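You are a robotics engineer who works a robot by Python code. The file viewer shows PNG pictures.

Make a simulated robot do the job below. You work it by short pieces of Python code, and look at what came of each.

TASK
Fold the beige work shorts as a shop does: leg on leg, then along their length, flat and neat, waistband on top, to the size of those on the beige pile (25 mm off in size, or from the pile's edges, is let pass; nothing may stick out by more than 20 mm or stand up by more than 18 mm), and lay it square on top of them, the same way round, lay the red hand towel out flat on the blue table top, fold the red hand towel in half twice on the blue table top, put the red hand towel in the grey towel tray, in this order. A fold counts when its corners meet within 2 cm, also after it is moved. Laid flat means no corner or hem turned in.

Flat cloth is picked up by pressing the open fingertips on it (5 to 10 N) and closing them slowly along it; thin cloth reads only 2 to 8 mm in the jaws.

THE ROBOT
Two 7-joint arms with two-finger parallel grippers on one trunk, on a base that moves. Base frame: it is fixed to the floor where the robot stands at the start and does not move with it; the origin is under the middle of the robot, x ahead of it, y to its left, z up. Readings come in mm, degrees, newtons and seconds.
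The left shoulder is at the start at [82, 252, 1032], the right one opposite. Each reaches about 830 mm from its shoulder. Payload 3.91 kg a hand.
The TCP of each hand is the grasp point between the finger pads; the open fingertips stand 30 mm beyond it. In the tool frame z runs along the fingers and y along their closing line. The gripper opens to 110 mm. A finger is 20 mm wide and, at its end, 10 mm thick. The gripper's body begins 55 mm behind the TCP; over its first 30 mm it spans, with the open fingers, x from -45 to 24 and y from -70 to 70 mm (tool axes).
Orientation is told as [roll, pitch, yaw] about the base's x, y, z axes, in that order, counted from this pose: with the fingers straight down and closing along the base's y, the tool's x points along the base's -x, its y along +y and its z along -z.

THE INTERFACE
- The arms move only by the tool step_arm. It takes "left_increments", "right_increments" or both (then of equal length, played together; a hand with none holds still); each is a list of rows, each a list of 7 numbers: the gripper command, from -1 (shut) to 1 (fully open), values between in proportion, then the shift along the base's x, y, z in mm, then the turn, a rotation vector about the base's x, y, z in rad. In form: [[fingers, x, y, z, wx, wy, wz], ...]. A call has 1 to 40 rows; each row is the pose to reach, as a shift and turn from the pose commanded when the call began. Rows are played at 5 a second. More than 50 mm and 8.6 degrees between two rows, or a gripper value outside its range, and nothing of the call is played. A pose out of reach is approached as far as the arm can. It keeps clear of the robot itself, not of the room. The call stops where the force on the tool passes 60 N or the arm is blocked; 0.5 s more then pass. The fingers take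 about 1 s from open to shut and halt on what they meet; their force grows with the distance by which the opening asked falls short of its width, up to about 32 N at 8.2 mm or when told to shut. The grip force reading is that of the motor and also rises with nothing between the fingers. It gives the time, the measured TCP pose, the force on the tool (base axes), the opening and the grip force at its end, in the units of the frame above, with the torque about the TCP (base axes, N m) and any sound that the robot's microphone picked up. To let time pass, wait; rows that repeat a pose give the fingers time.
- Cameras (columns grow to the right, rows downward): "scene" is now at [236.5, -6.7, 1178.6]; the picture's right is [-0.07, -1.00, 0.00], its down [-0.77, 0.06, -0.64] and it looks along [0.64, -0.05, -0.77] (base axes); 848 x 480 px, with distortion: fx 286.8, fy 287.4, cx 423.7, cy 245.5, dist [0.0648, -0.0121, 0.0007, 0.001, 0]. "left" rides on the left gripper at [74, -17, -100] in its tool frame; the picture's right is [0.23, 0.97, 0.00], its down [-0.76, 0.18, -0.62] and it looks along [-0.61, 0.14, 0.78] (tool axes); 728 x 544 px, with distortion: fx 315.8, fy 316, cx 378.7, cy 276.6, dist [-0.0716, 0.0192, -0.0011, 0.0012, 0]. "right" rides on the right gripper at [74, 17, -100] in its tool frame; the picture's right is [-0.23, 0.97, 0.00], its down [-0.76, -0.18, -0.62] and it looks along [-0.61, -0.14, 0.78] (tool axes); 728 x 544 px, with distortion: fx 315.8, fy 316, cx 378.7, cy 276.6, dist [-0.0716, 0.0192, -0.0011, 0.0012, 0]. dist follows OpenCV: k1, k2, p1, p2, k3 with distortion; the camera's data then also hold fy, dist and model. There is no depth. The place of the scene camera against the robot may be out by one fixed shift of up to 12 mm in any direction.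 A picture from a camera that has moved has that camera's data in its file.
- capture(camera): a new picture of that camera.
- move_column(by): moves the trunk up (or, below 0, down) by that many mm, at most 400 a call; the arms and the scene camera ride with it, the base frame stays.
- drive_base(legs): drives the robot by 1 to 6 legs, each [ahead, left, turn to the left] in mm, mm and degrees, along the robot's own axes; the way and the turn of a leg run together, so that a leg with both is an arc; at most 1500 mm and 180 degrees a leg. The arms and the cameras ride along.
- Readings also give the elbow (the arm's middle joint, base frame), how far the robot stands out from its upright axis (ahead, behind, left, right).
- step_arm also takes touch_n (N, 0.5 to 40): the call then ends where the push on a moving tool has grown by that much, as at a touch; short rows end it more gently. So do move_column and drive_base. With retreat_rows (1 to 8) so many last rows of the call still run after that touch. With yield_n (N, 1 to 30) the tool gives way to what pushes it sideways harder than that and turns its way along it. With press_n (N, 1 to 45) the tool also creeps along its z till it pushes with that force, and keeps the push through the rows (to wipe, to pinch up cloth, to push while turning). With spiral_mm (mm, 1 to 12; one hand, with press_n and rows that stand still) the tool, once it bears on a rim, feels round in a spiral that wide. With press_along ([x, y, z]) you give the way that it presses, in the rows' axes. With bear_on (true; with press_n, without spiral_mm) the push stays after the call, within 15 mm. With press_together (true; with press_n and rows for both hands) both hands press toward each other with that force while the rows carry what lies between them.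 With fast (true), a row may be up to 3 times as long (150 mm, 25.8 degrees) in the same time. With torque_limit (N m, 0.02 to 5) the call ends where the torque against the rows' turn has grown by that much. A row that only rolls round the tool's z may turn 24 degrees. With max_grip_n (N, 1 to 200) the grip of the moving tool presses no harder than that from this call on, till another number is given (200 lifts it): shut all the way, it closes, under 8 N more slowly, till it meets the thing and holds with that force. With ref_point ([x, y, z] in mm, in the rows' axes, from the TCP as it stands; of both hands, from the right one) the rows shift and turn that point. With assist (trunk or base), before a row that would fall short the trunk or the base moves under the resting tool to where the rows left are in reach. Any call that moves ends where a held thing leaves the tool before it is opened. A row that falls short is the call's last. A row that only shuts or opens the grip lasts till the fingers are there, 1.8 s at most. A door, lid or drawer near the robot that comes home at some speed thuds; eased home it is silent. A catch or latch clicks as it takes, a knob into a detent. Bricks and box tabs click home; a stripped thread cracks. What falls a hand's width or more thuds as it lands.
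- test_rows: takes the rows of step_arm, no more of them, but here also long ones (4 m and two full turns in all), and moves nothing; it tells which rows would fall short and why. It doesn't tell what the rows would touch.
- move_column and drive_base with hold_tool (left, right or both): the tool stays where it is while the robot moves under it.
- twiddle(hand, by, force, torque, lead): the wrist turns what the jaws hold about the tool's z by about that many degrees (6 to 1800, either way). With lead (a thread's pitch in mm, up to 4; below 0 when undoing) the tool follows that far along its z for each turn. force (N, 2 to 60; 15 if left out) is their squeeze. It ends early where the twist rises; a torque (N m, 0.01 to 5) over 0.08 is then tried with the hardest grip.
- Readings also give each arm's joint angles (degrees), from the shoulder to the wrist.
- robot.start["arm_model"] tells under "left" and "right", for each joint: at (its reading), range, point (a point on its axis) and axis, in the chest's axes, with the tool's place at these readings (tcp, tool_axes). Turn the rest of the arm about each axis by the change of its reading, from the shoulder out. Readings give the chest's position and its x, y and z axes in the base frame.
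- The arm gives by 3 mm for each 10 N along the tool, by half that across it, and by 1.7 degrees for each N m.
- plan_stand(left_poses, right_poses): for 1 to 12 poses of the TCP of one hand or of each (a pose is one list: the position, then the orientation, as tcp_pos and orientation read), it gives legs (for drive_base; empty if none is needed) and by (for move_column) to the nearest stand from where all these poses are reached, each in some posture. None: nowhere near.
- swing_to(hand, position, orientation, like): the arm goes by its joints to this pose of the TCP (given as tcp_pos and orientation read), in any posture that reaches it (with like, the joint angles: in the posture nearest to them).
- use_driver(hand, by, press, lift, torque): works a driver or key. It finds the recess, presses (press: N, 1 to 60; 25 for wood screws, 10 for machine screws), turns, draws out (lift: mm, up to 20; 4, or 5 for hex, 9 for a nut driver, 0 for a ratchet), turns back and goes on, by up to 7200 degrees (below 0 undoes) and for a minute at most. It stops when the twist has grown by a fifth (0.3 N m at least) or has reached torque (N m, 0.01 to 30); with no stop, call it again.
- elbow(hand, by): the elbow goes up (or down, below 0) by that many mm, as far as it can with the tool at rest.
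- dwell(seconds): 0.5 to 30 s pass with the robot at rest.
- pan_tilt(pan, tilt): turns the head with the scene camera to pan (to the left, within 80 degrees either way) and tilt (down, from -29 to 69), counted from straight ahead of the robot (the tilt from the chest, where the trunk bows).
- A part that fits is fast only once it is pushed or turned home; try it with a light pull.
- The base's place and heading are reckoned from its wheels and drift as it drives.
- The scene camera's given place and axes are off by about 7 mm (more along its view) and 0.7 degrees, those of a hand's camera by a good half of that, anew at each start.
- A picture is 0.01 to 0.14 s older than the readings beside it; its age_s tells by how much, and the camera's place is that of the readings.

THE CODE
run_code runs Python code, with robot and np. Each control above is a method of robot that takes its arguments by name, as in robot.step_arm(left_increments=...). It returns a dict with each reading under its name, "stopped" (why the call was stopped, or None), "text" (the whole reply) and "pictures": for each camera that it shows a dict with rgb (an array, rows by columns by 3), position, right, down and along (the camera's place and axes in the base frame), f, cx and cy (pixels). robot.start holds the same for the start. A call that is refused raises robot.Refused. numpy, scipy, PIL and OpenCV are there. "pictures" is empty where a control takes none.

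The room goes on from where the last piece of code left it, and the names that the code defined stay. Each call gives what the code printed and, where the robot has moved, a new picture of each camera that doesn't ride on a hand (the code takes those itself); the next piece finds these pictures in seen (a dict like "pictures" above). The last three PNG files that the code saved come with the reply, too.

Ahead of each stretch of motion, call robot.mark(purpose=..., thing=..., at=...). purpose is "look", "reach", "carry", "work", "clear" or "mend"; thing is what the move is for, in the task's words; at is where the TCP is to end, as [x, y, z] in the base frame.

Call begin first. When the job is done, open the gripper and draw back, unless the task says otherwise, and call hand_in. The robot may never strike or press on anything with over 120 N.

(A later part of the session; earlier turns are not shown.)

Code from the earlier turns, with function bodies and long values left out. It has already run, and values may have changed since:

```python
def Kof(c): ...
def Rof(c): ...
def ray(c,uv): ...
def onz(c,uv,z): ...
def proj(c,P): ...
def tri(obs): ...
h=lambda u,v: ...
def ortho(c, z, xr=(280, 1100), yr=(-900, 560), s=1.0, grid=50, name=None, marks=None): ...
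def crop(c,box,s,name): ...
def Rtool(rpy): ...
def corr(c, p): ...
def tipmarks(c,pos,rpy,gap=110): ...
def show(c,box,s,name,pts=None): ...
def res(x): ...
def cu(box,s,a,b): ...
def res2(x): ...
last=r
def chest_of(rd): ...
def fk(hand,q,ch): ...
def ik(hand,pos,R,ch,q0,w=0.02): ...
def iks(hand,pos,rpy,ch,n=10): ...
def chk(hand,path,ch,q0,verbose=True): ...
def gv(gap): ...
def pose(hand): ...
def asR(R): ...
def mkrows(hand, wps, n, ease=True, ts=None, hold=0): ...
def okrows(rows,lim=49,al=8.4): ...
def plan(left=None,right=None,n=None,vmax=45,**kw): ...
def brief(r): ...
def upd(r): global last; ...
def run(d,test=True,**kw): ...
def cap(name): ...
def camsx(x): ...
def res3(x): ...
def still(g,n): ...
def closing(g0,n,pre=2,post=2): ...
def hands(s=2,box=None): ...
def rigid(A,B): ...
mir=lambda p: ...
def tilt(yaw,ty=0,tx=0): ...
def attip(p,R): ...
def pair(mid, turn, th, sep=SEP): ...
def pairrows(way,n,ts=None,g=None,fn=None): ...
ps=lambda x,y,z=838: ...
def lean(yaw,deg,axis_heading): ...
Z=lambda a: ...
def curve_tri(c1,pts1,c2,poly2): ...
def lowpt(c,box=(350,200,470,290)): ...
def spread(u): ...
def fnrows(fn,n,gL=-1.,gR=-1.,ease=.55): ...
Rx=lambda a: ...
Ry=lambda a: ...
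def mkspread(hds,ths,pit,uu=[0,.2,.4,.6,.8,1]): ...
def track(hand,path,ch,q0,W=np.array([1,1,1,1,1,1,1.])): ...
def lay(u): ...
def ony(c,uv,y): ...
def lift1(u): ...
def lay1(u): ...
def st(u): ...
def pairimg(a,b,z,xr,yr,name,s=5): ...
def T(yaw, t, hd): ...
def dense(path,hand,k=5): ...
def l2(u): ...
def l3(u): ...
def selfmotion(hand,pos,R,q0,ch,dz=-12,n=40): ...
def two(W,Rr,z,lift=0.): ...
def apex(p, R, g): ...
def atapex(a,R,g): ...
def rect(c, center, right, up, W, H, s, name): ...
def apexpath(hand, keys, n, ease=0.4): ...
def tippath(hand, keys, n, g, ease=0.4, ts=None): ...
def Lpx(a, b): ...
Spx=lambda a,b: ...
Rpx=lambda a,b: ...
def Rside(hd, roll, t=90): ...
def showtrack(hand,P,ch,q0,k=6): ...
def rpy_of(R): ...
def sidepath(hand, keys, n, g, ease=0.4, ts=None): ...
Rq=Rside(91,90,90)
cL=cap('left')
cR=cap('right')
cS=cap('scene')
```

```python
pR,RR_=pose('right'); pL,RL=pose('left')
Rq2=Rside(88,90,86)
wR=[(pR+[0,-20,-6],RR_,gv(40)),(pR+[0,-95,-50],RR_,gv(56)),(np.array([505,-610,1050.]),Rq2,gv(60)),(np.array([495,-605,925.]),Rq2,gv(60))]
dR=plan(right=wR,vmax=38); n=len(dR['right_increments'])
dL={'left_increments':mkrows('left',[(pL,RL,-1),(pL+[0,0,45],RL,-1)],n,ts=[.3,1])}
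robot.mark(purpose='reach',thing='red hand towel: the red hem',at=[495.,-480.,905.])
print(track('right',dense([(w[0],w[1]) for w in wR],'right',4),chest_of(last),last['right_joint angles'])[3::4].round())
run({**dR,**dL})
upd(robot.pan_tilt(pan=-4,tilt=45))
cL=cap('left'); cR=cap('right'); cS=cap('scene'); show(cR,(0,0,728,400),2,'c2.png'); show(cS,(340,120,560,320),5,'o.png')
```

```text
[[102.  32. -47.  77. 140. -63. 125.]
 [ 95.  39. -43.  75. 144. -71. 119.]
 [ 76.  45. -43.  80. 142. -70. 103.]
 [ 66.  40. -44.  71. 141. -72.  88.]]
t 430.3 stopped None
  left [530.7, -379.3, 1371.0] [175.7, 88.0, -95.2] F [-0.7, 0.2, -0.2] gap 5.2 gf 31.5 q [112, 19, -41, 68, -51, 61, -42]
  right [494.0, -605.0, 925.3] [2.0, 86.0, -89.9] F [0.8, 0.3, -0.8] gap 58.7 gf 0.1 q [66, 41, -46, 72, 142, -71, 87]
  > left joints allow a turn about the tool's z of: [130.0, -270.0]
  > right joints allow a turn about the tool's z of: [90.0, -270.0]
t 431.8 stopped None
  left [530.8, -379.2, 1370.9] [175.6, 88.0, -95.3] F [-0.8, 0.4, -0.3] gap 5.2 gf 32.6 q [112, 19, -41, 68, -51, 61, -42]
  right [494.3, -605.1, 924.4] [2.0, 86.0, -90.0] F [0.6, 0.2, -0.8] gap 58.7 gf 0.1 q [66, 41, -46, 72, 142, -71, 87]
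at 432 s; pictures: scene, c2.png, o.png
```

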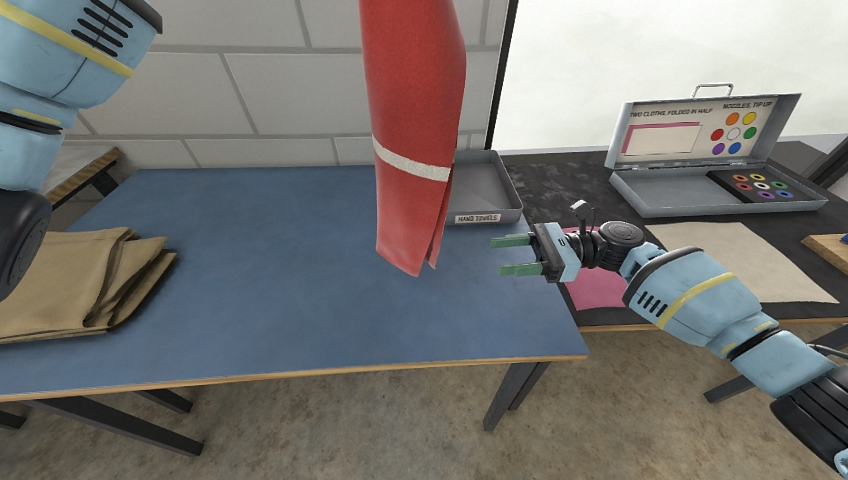

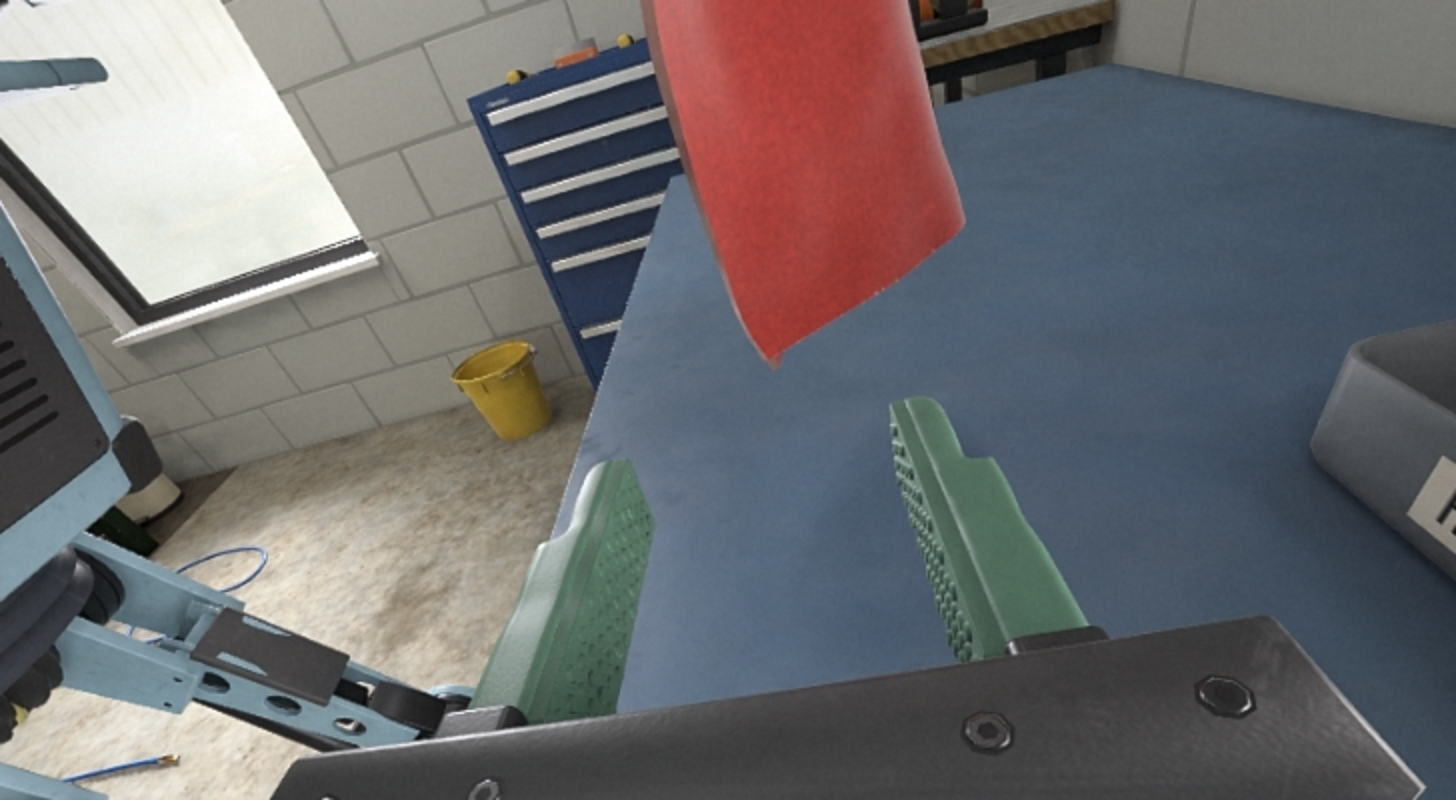

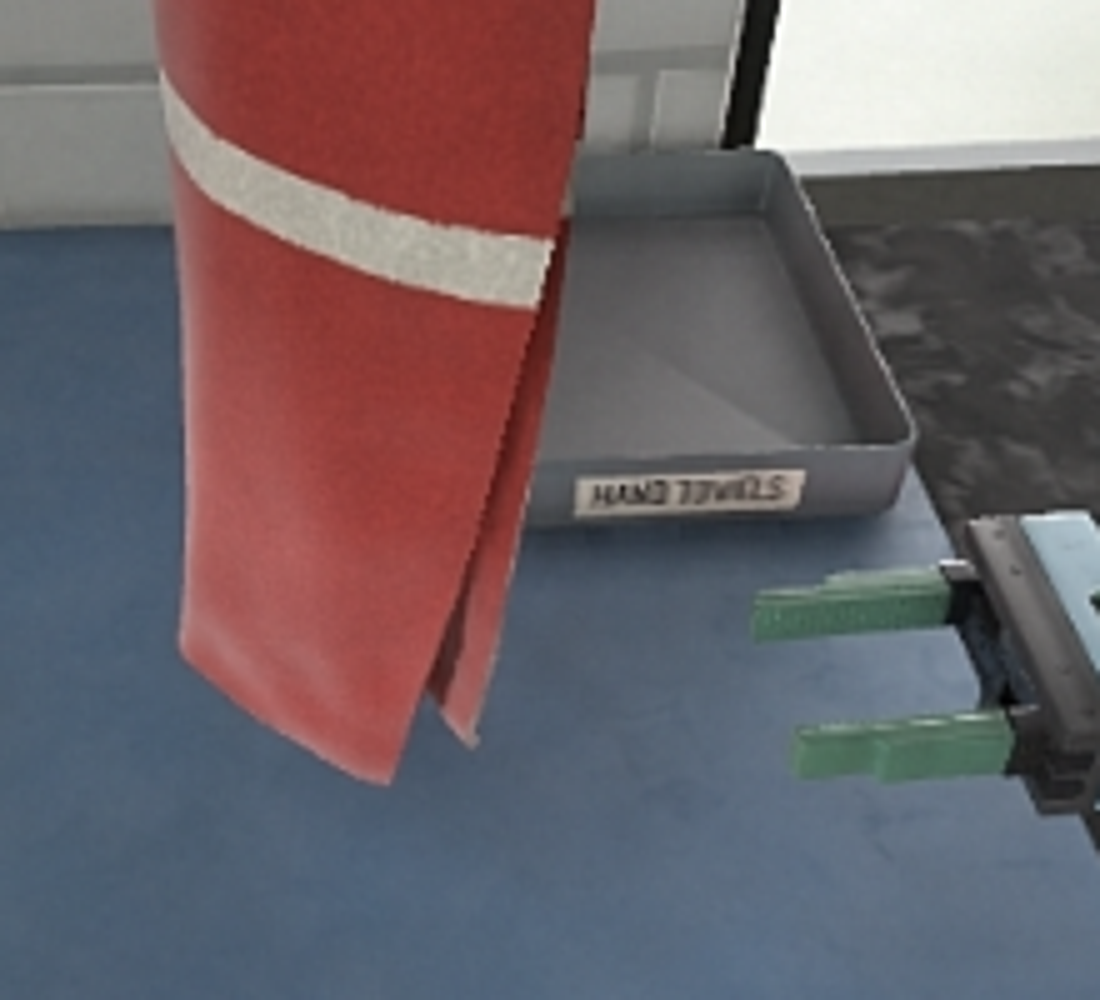

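```python
cS=cap('scene'); cR=cap('right'); cL=cap('left')
from PIL import Image
Image.fromarray(cS['rgb']).resize((1696,960),Image.LANCZOS).save('s.png')
Image.fromarray(cR['rgb']).resize((1456,1088),Image.LANCZOS).save('r.png')
Image.fromarray(cL['rgb']).resize((1456,1088),Image.LANCZOS).save('l.png')
print(last['text'])
```

```text
time: 431.8
left_tcp_pos: [530.8, -379.2, 1370.9]
left_orientation: [175.6, 88.0, -95.3]
left_contact_force: [-0.8, 0.4, -0.3]
left_moment: [0.11, 0.08, 0.06]
left_finger_gap: 5.2
left_grip_force: 32.6
left_joint angles: [112.2, 19.4, -41.4, 68.1, -51.3, 61.3, -41.5]
left_elbow: [333.1, -61.8, 1167.1]
right_tcp_pos: [494.3, -605.1, 924.4]
right_orientation: [2.0, 86.0, -90.0]
right_contact_force: [0.6, 0.2, -0.8]
right_moment: [0.05, -0.03, 0.06]
right_finger_gap: 58.7
right_grip_force: 0.1
right_joint angles: [66.5, 41.2, -45.7, 71.7, 142.4, -71.2, 87.1]
right_elbow: [188.1, -857.8, 975.1]
trunk travel left (down, up): [-420.0, 94.0]
robot x, y, heading: [-49.8, -400.5, -0.9]
stands out: [640.0, 280.0, 420.0, 530.0]
chest position: [-13.2, -398.8, 1166.8]
chest axes: [[0.9086, -0.0181, -0.4172], [0.0199, 0.9998, 0.0], [0.4171, -0.0083, 0.9088]]
head pan, tilt: [-4.0, 45.0]
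at 432 s; pictures: s.png, r.png, l.png
```

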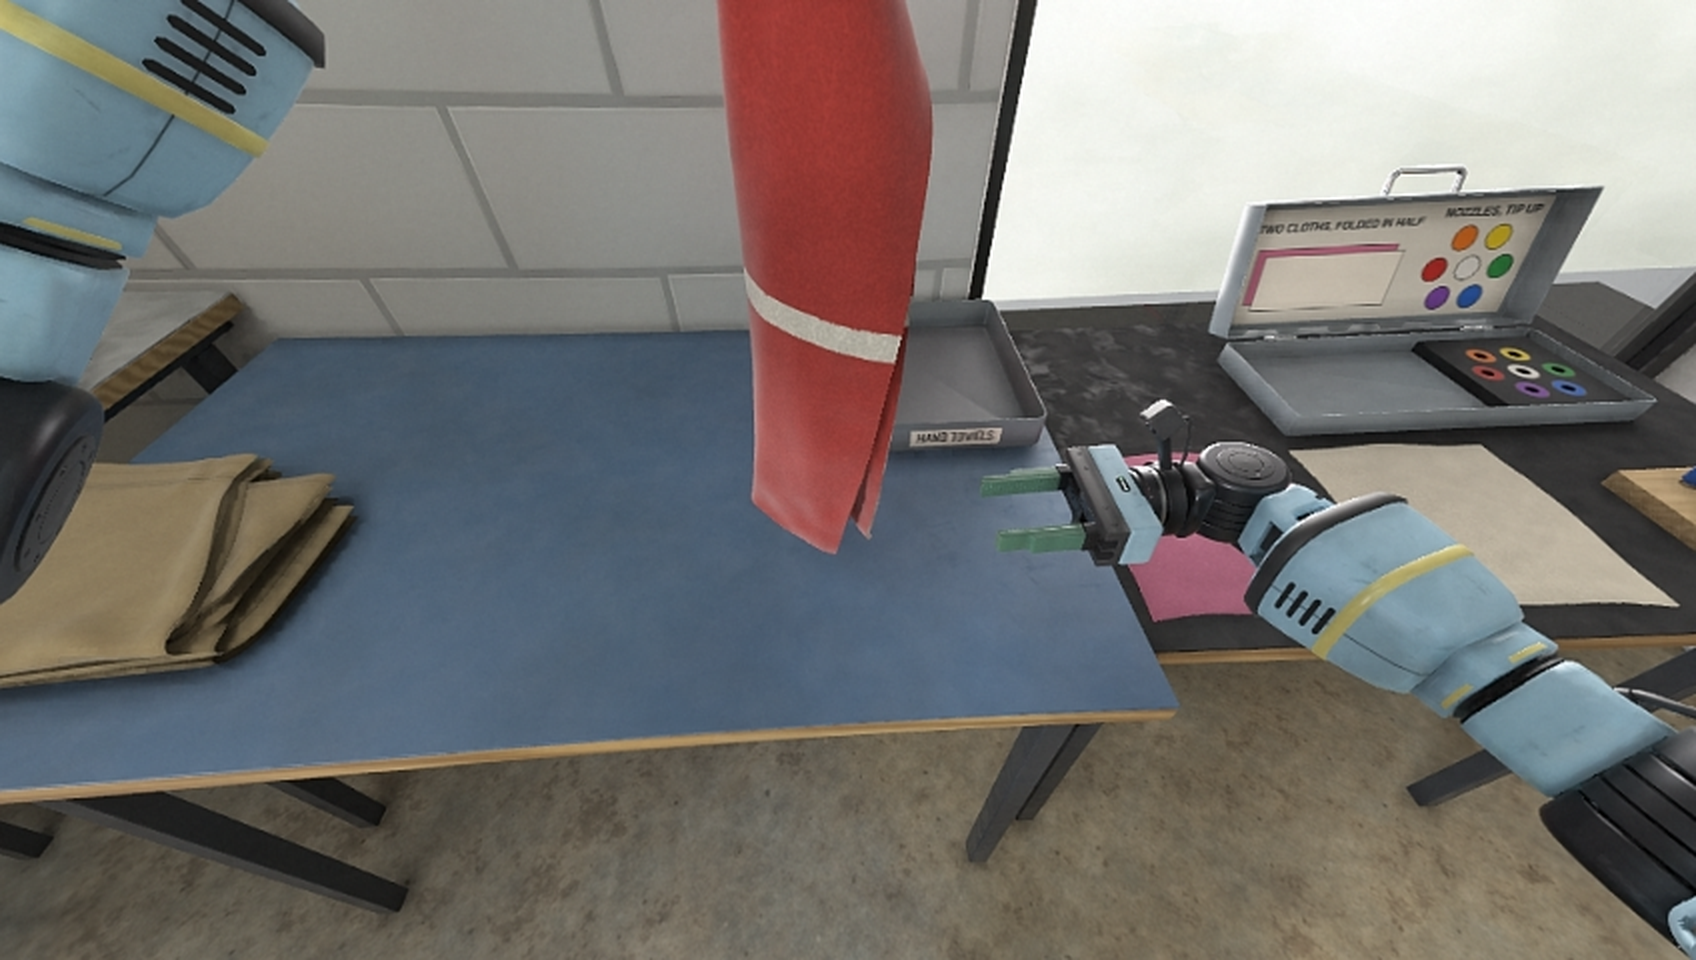

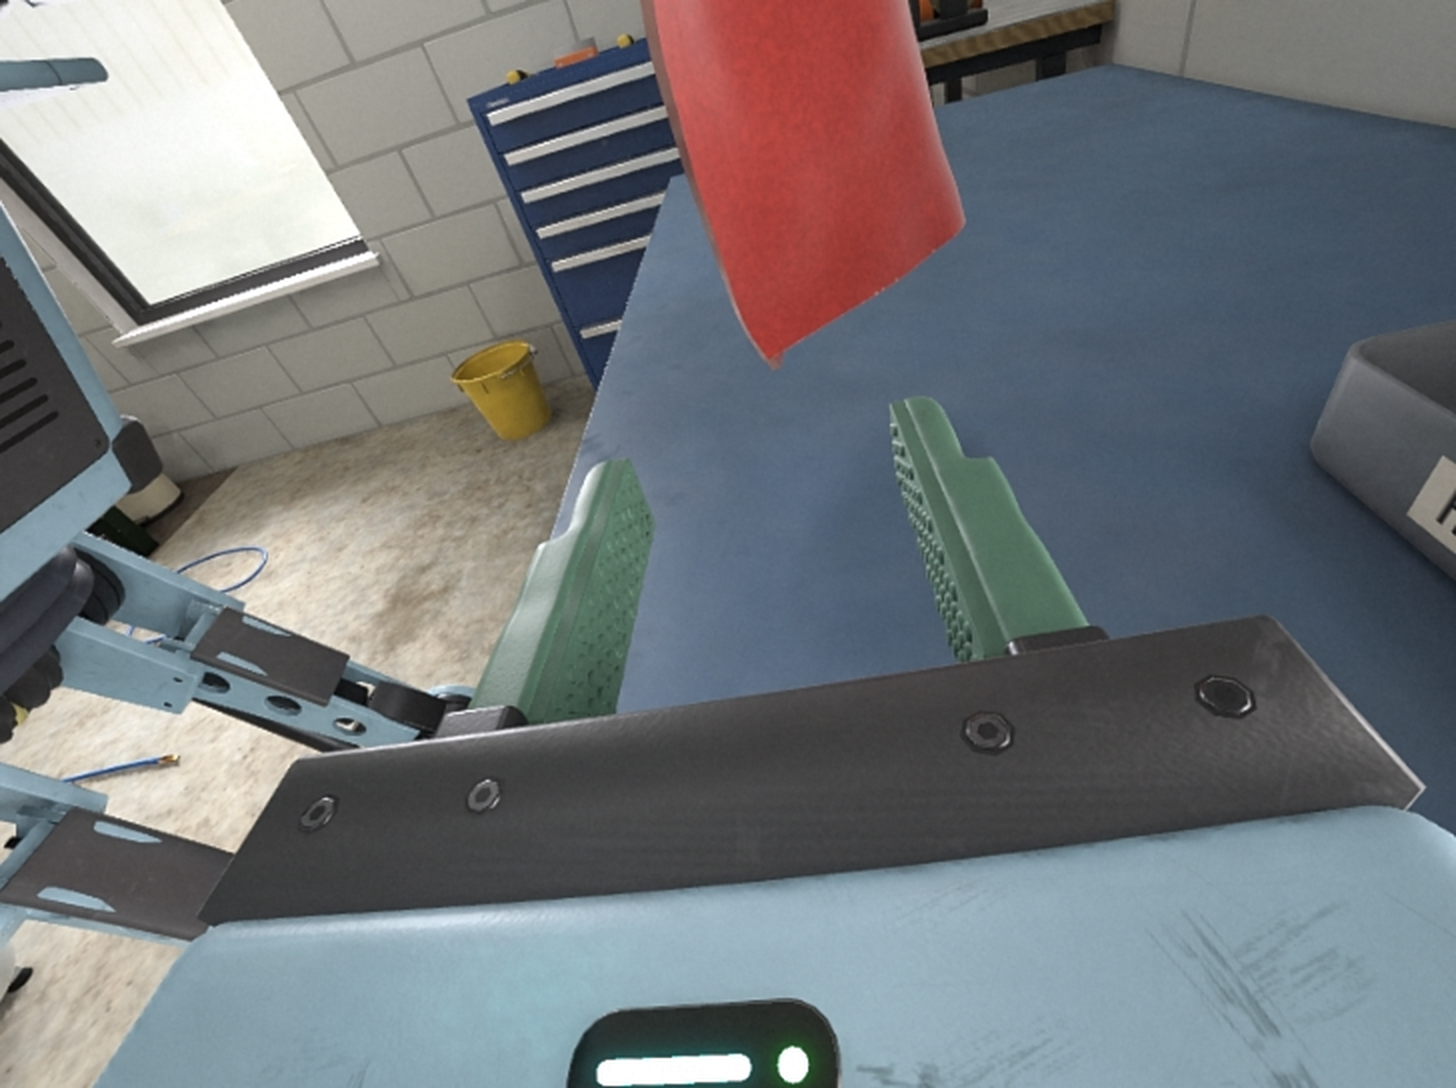

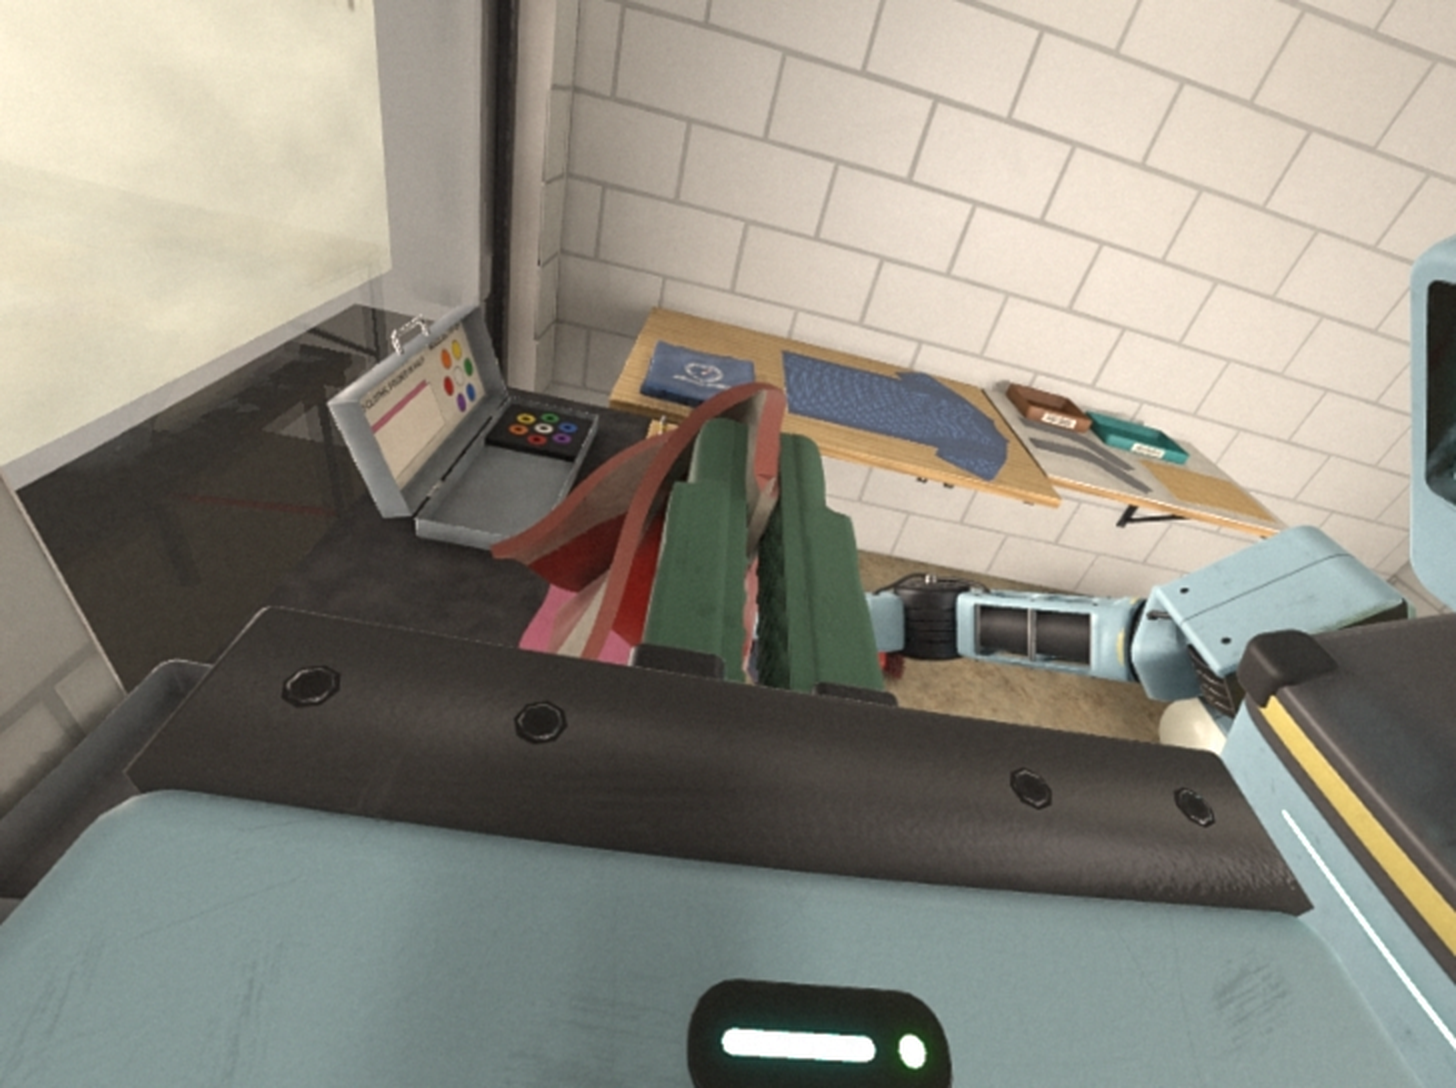

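```python
show(cR,(350,130,430,200),12,'r.png')
show(cS,(360,220,450,290),12,'s.png')
B=(340,120)
for nm,a,b in [('crease',(182,650),(963,225)),('L1',(388,783),(778,368)),('L2',(475,745),(770,358)),('L1x',(388,783),(770,358)),('L2x',(475,745),(778,368))]:
    p,e=tri([(cS,cu(B,5,*a)),(cR,h(*b))]); print(nm,p.round(1),e)
p,R=pose('right'); print(p,R.round(2))
# fingertip check
for s in(-1,1):
    f=p+R@np.array([0,s*(58.7/2+5),30]); print(f.round(),proj(cS,f),proj(cR,f))
```

```text
crease [ 597.5 -339.9  874.4] [19.6, 19.6]
L1 [ 498.  -423.8  870.1] [3.3, 3.3]
L2 [ 496.5 -457.9  891.8] [3.3, 3.3]
L1x [ 494.8 -423.4  875.2] [4.0, 4.0]
L2x [ 499.2 -458.6  887.6] [2.7, 2.7]
[ 494.3 -605.1  924.4] [[ 0.   1.   0. ]
 [ 0.1 -0.   1. ]
 [ 1.   0.  -0.1]]
[ 461. -574.  922.] [[500.9 266.8]] [[311.1 249.9]]
[ 530. -576.  922.] [[492.3 239.8]] [[455.5 220.8]]
at 432 s; pictures: r.png, s.png
```

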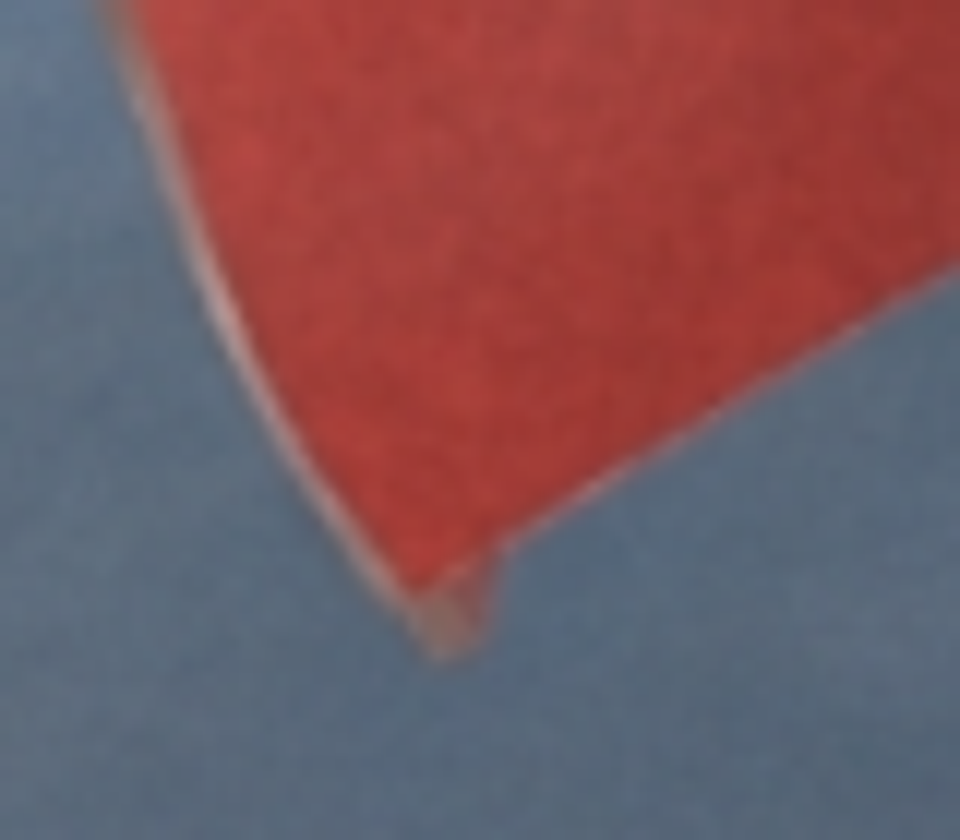

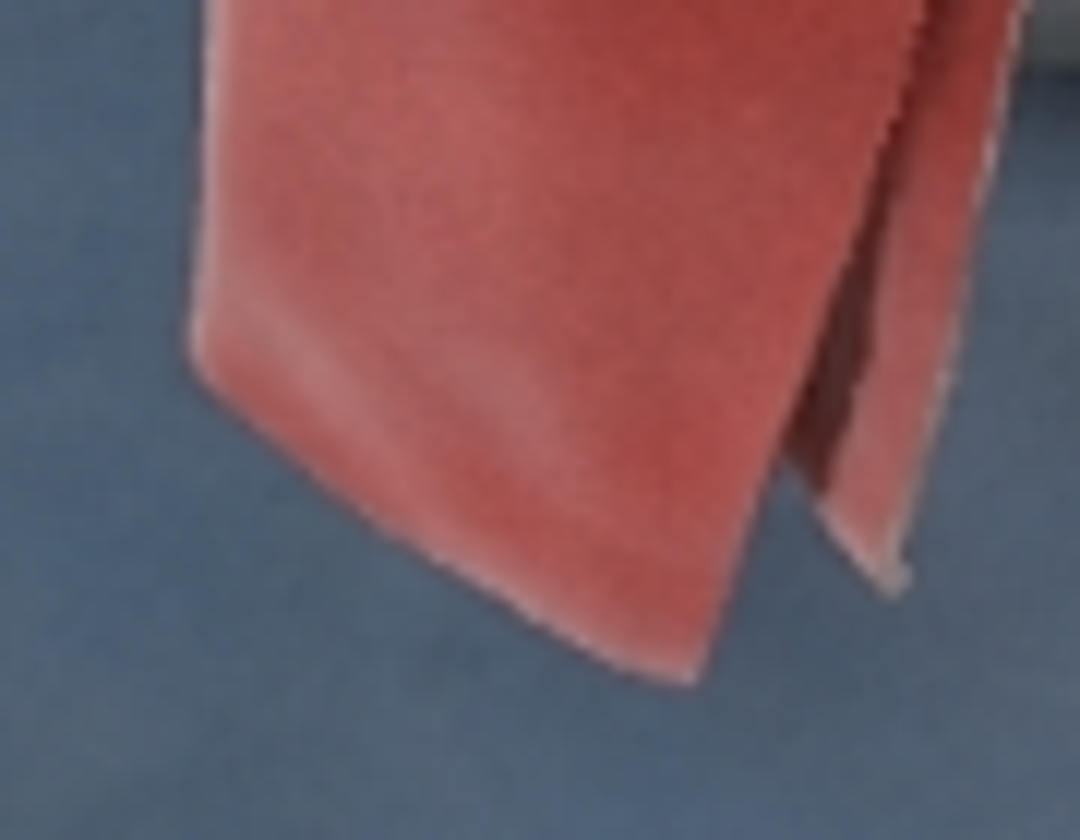

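```python
B=(360,220)
uL1=cu(B,12,692,682); uL2=cu(B,12,897,595); uC=cu(B,12,195,365)
rL2=cu((350,130),12,412,600); rL1=cu((350,130),12,447,660)
L1,e1=tri([(cS,uL1),(cR,rL1)]); L2,e2=tri([(cS,uL2),(cR,rL2)])
print(L1.round(1),e1,L2.round(1),e2)
o,d=ray(cS,uC); print('scene at',o.round(), 'right cam at', ray(cR,rL1)[0].round())
for z in range(860,940,10):
    p=o+d*(z-o[2])/d[2]; print(p.round(),np.linalg.norm(p-L1).round(),np.linalg.norm(p-L2).round(),(proj(cR,p)[0]*2).round(), np.linalg.norm(p-pose('left')[0]).round())
print(np.linalg.norm(L1-pose('left')[0]),np.linalg.norm(L2-pose('left')[0]))
show(cS,(340,0,490,290),4,'s.png')
show(cR,(300,0,500,200),5,'r.png')
```

```text
[ 496.5 -423.9  870.4] [2.6, 2.6] [ 495.7 -457.3  891.1] [3.3, 3.3]
scene at [ 141. -406. 1320.] right cam at [ 507. -696. 1006.]
[ 583. -340.  860.] 121.0 150.0 [913. 288.] 515.0
[ 573. -341.  870.] 113.0 141.0 [896. 275.] 504.0
[ 564. -343.  880.] 106.0 134.0 [877. 262.] 493.0
[ 554. -344.  890.] 101.0 128.0 [858. 249.] 483.0
[ 545. -345.  900.] 97.0 122.0 [838. 235.] 472.0
[ 535. -347.  910.] 95.0 119.0 [817. 220.] 462.0
[ 525. -348.  920.] 95.0 117.0 [795. 205.] 452.0
[ 516. -350.  930.] 97.0 116.0 [773. 189.] 442.0
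503.70258485167756 487.379976239454
at 432 s; pictures: s.png, r.png
```

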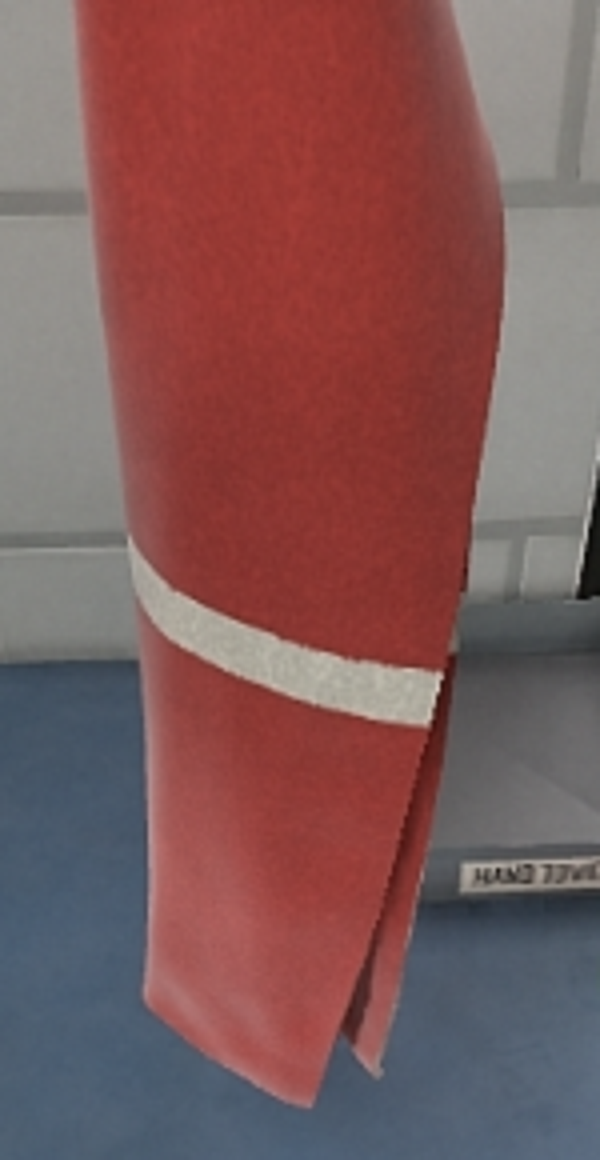

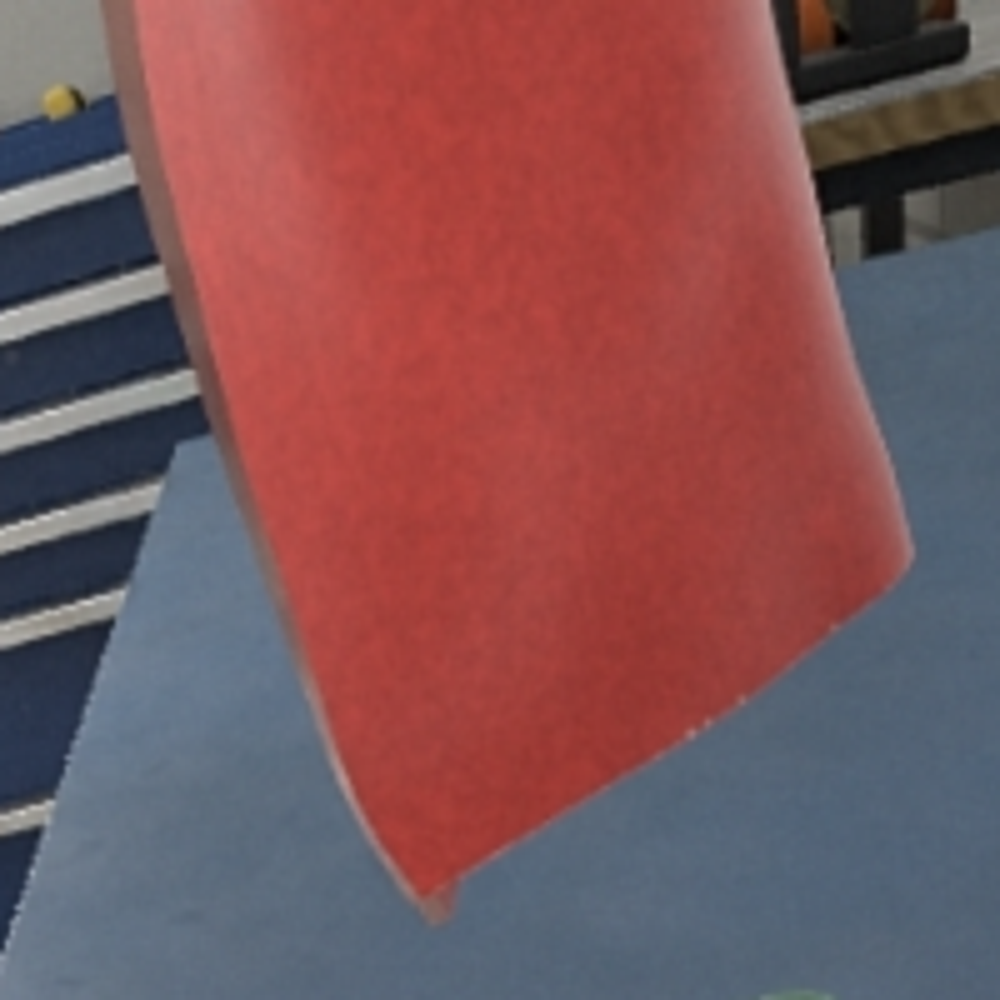

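```python
def onz1(c,uv,z):
    o,d=ray(c,uv); return o+d*(z-o[2])/d[2]
pts=[(692,682),(600,645),(500,590),(400,535),(300,455),(195,365)]
for zend in(875,890):
    P=np.array([onz1(cS,cu(B,12,*p),870+(zend-870)*i/5) for i,p in enumerate(pts)]); print('L1',P.round().tolist(),np.linalg.norm(np.diff(P,axis=0),axis=1).sum().round())
pts=[(428,897),(550,822),(700,732),(830,628),(913,555)]
for zend in(880,895):
    P=np.array([onz1(cR,cu((300,0),5,*p),891+(zend-891)*i/4) for i,p in enumerate(pts)]); print('L2',P.round().tolist(),np.linalg.norm(np.diff(P,axis=0),axis=1).sum().round())
# free edges
e2R=[cu((300,0),5,*p) for p in [(428,897),(350,790),(300,660),(245,490),(190,310),(150,150),(120,10)]]
e2S=[cu((340,0),4,*p) for p in [(378,1075),(395,1000),(415,900),(435,780),(456,655),(466,590),(490,400),(503,250)]]
e1S=[cu((340,0),4,*p) for p in [(310,1105),(345,1000),(378,900),(412,790),(430,725),(443,672),(466,590)]]
def near(cA,u,cB,poly):
    best=None
    for i in range(len(poly)-1):
        for t in np.linspace(0,1,21):
            q=np.array(poly[i])*(1-t)+np.array(poly[i+1])*t
            p,e=tri([(cA,u),(cB,q)])
            if best is None or e[0]<best[1]: best=(p,e[0])
    return best
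for u in e2R: 
    p,e=near(cR,u,cS,e2S); print('L2 edge',p.round(),e)
```

```text
L1 [[494.0, -425.0, 870.0], [502.0, -410.0, 871.0], [515.0, -394.0, 872.0], [527.0, -377.0, 873.0], [546.0, -360.0, 874.0], [569.0, -342.0, 875.0]] 113.0
L1 [[494.0, -425.0, 870.0], [500.0, -410.0, 874.0], [510.0, -394.0, 878.0], [520.0, -378.0, 882.0], [535.0, -362.0, 886.0], [554.0, -344.0, 890.0]] 104.0
L2 [[499.0, -452.0, 891.0], [522.0, -428.0, 888.0], [555.0, -397.0, 886.0], [591.0, -352.0, 883.0], [621.0, -310.0, 880.0]] 188.0
L2 [[499.0, -452.0, 891.0], [522.0, -436.0, 892.0], [552.0, -416.0, 893.0], [584.0, -383.0, 894.0], [608.0, -356.0, 895.0]] 145.0
L2 edge [ 499. -460.  895.] 0.1
L2 edge [ 492. -460.  915.] 0.1
L2 edge [ 489. -462.  936.] 0.1
L2 edge [ 488. -464.  959.] 0.3
L2 edge [ 487. -466.  981.] 0.2
L2 edge [ 488. -468.  998.] 0.3
L2 edge [ 489. -470. 1011.] 0.1
at 432 s; pictures: none, as the robot has not moved
```

```python
ch=chest_of(last); qR=last['right_joint angles']; qL=last['left_joint angles']
A2=np.array([498.5,-456,892.])
for hd,tl in[(40,86),(50,86),(60,86)]:
    u=np.array([np.cos(np.radians(hd)),np.sin(np.radians(hd)),0])
    P=[pose('right'),((A2+[0,0,15]-62*u).round(),Rside(hd,90,tl)),((A2+[0,0,13]+4*u).round(),Rside(hd,90,tl))]
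    showtrack('right',P,ch,qR); 
    print(robot.test_rows(**plan(right=[(P[1][0],P[1][1],gv(26)),(P[2][0],P[2][1],gv(26))],n=12))['text'][:300])
```

```text
[ 494.3 -605.1  924.4] [0.  0.1 1. ] [ 57.  30. -20.  72. 120. -82.  97.] 0 [ 180. -810.  926.]
[ 451. -496.  907.] [0.1 0.  1. ] [ 24.  10. -15. 116.  52. -34. 142.] 0 [  24. -704.  829.]
[ 502. -453.  905.] [0.1 0.  1. ] [ 33.   4. -18. 105.  49. -33. 141.] 0 [  74. -664.  833.]
every row is in reach
[ 494.3 -605.1  924.4] [0.  0.1 1. ] [ 57.  30. -20.  72. 120. -82.  97.] 0 [ 180. -810.  926.]
[ 459. -503.  907.] [0.  0.1 1. ] [ 31.  22. -20. 111.  74. -32. 133.] 0 [  62. -770.  852.]
[ 501. -453.  905.] [0.  0.1 1. ] [ 39.  14. -24. 101.  68. -32. 134.] 0 [ 106. -724.  850.]
every row is in reach
[ 494.3 -605.1  924.4] [0.  0.1 1. ] [ 57.  30. -20.  72. 120. -82.  97.] 0 [ 180. -810.  926.]
[ 468. -510.  907.] [0.  0.1 1. ] [ 38.  27. -22. 104.  95. -39. 119.] 0 [  92. -792.  870.]
[ 500. -453.  905.] [0.  0.1 1. ] [ 45.  19. -28.  96.  88. -36. 121.] 0 [ 131. -750.  868.]
every row is in reach
at 432 s; pictures: scene
```

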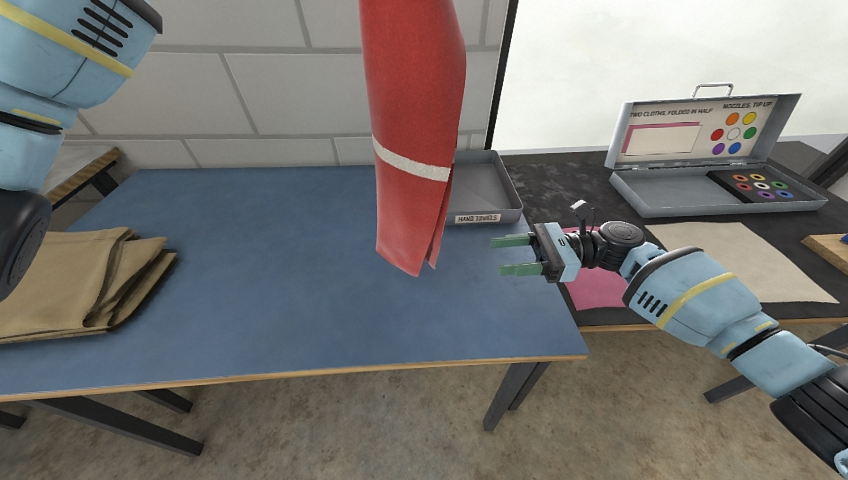

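```python
hd=45; u=np.array([np.cos(np.radians(hd)),np.sin(np.radians(hd)),0])
pre=A2+[0,0,15]-58*u
robot.mark(purpose='reach',thing='red hand towel',at=list(map(float,A2+[0,0,13]+4*u)))
d,path=sidepath('right',[(pose('right')[0],88,90,86),(pre,hd,90,87)],9,lambda x:gv(58.7+(26-58.7)*x))
run(d)
cS=cap('scene'); cR=cap('right')
show(cR,(250,60,550,330),4,'r.png'); show(cS,(360,200,500,320),8,'s.png')
print(proj(cR,A2),proj(cR,L1),proj(cS,A2))
```

```text
t 434.2 stopped None
  left [531.1, -379.2, 1370.6] [175.5, 88.0, -95.4] F [-0.8, 0.3, -0.1] gap 5.2 gf 31.6 q [112, 19, -41, 68, -51, 61, -42]
  right [457.6, -497.0, 907.0] [-6.8, 86.9, -141.6] F [0.4, 0.7, -0.3] gap 25.7 gf 0.1 q [61, 48, -68, 113, 130, 14, 101]
  > right joints allow a turn about the tool's z of: [110.0, -320.0]
[[385.6 226.9]] [[356.4 243.7]] [[432.9 266.2]]
at 434 s; pictures: scene, r.png, s.png
```

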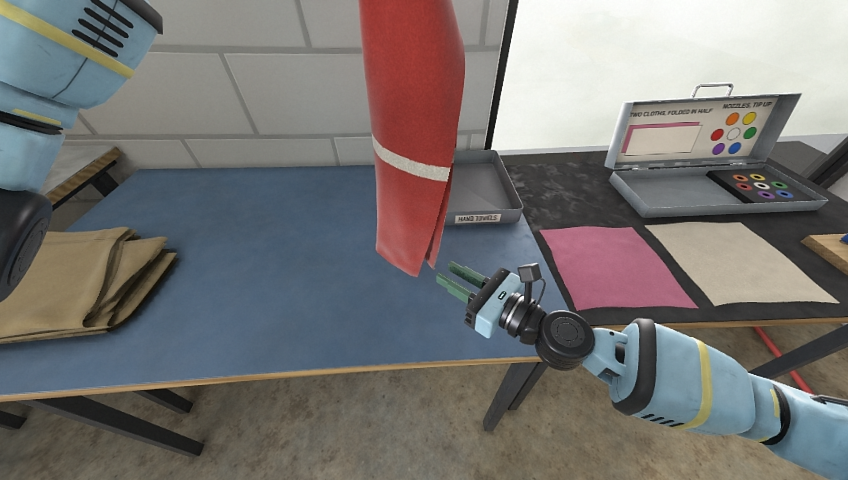

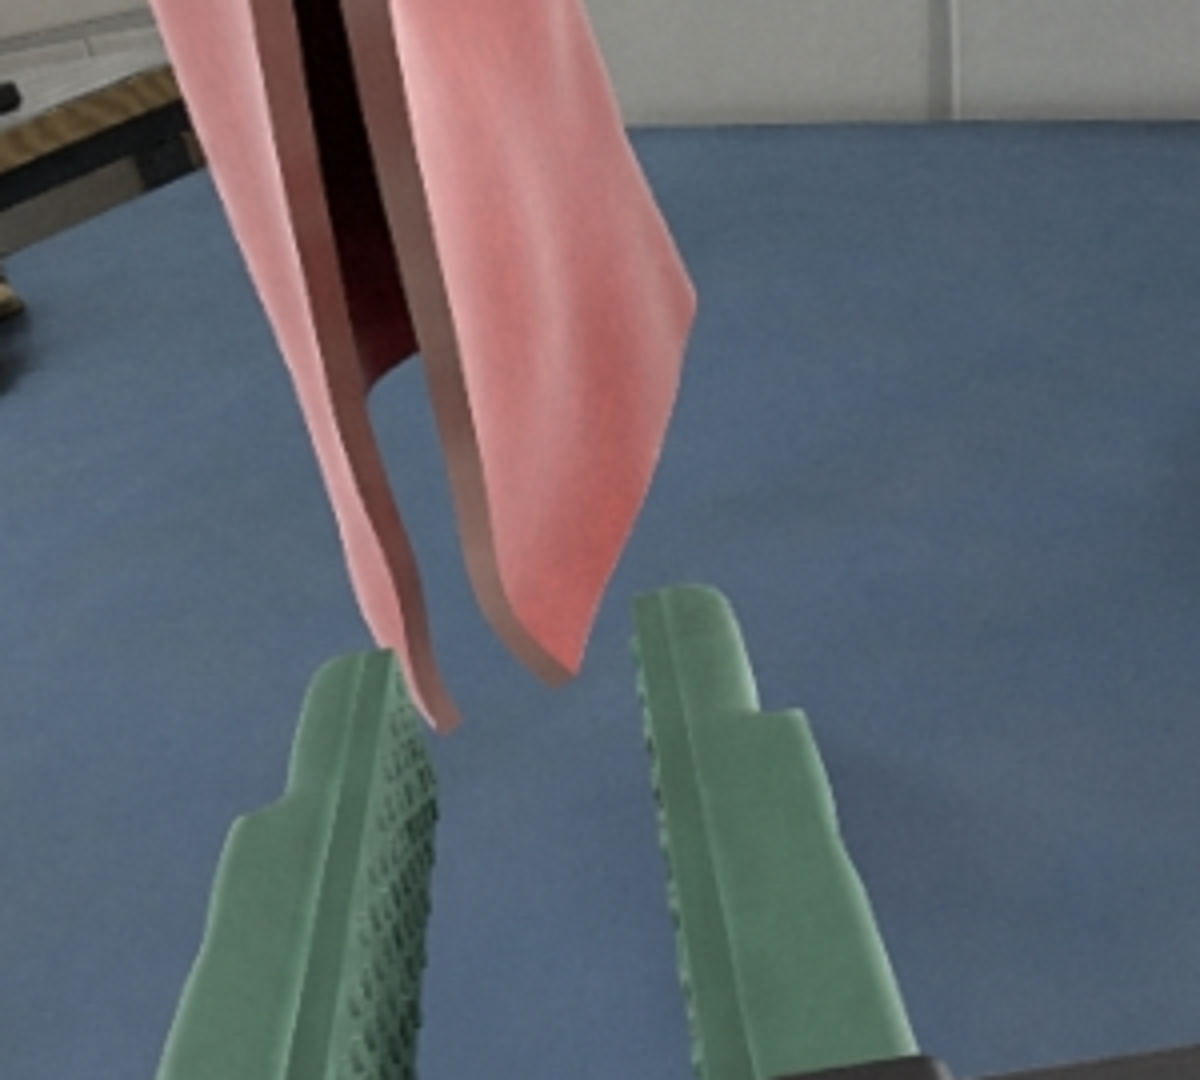

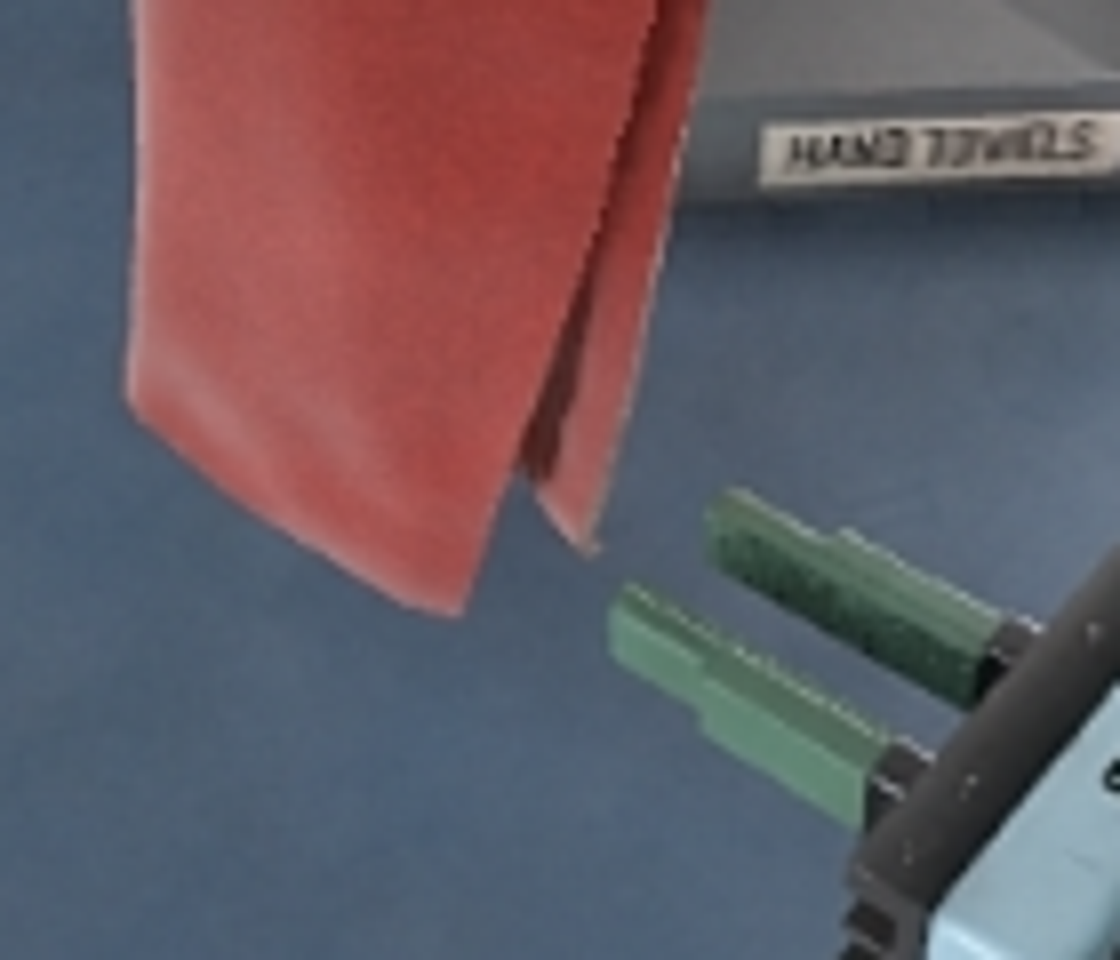

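```python
p,R=pose('right'); tf=lambda X:(R.T@(X-p)).round(1)
BR=(250,60); BS=(360,200)
for nm,a,b in [('L2',(588,550),(565,680)),('L1',(458,613),(450,726))]:
    X,e=tri([(cS,cu(BS,8,*a)),(cR,cu(BR,4,*b))]); print(nm,X.round(1),e,tf(X))
e2R=[cu(BR,4,*q) for q in [(565,680),(497,605),(478,520),(455,420),(425,280),(395,140),(368,10)]]
e1R=[cu(BR,4,*q) for q in [(450,726),(418,660),(402,570),(372,480),(335,370),(305,200),(272,10)]]
e2S=[cu(BS,8,*q) for q in [(588,550),(608,470),(630,390),(660,240),(690,90),(706,0)]]
e1S=[cu(BS,8,*q) for q in [(460,610),(490,520),(530,410),(590,230),(630,100),(657,0)]]
for nm,ea,eb in(('L2',e2S,e2R),('L1',e1S,e1R)):
    for q in ea:
        X,e=near(cS,q,cR,eb); print(nm,X.round(),e,tf(X))
# fingertip checks (top outer tip corners)
for s,a in((1,(735,490)),(-1,(635,585))):
    f=p+R@np.array([10,s*(12.9+5),30]); print(((proj(cS,f)[0]+.5-BS)*8).round(),a,((proj(cR,f)[0]+.5-BR)*4).round())
```

```text
L2 [ 499.6 -456.5  887.4] [2.0, 2.0] [-16.4   1.4  59.2]
L1 [ 499.3 -424.1  867.6] [2.6, 2.6] [-35.1 -21.5  83.2]
L2 [ 500. -457.  887.] 2.0 [-16.4   1.4  59.2]
L2 [ 492. -460.  922.] 0.0 [17.7 -2.2 49.9]
L2 [ 491. -463.  950.] 0.1 [45.1 -0.5 44.7]
L2 [ 497. -467.  979.] 7.9 [74.7  6.1 44.8]
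L2 [ 507. -470.  991.] 24.1 [87.4 15.6 49.9]
L2 [ 513. -471.  999.] 33.5 [95.5 20.3 52.3]
L1 [ 499. -425.  868.] 2.2 [-34.5 -21.2  82.7]
L1 [ 497. -432.  902.] 0.1 [ -1.6 -18.   73.5]
L1 [ 492. -441.  944.] 0.1 [ 40.1 -15.1  61.8]
L1 [ 498. -452.  981.] 8.8 [77.3 -3.9 56.1]
L1 [ 505. -457.  993.] 23.3 [88.8  4.9 56.8]
L1 [ 509. -461. 1002.] 34.0 [98.1 10.6 57.1]
[728. 482.] (735, 490) [666. 598.]
[635. 573.] (635, 585) [351. 664.]
at 434 s; pictures: none, as the robot has not moved
```

```python
p,R=pose('right')
w1=p+R@np.array([-2,2,34.]); w2=p+R@np.array([-2,6,57.])
d=plan(right=[(w1,None,gv(23)),(w2,None,gv(22))],n=6)
rows=d['right_increments']; e=rows[-1]
rows+= [[g]+e[1:] for g in (gv(12),-1,-1,-1,-1)]
run({'right_increments':rows})
cS=cap('scene'); cR=cap('right')
show(cR,(250,60,550,330),4,'r.png'); show(cS,(360,200,500,320),8,'s.png')
```

```text
t 441.9 stopped None
  left [531.2, -379.0, 1370.5] [175.6, 88.0, -95.3] F [-0.8, 0.2, -0.2] gap 5.2 gf 32.2 q [112, 19, -41, 68, -51, 61, -42]
  right [502.4, -460.9, 902.2] [-7.9, 86.9, -142.6] F [0.1, 0.5, -0.2] gap 3.8 gf 7.0 q [66, 39, -71, 103, 133, 13, 100]
  > right joints allow a turn about the tool's z of: [110.0, -320.0]
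at 442 s; pictures: scene, r.png, s.png
```

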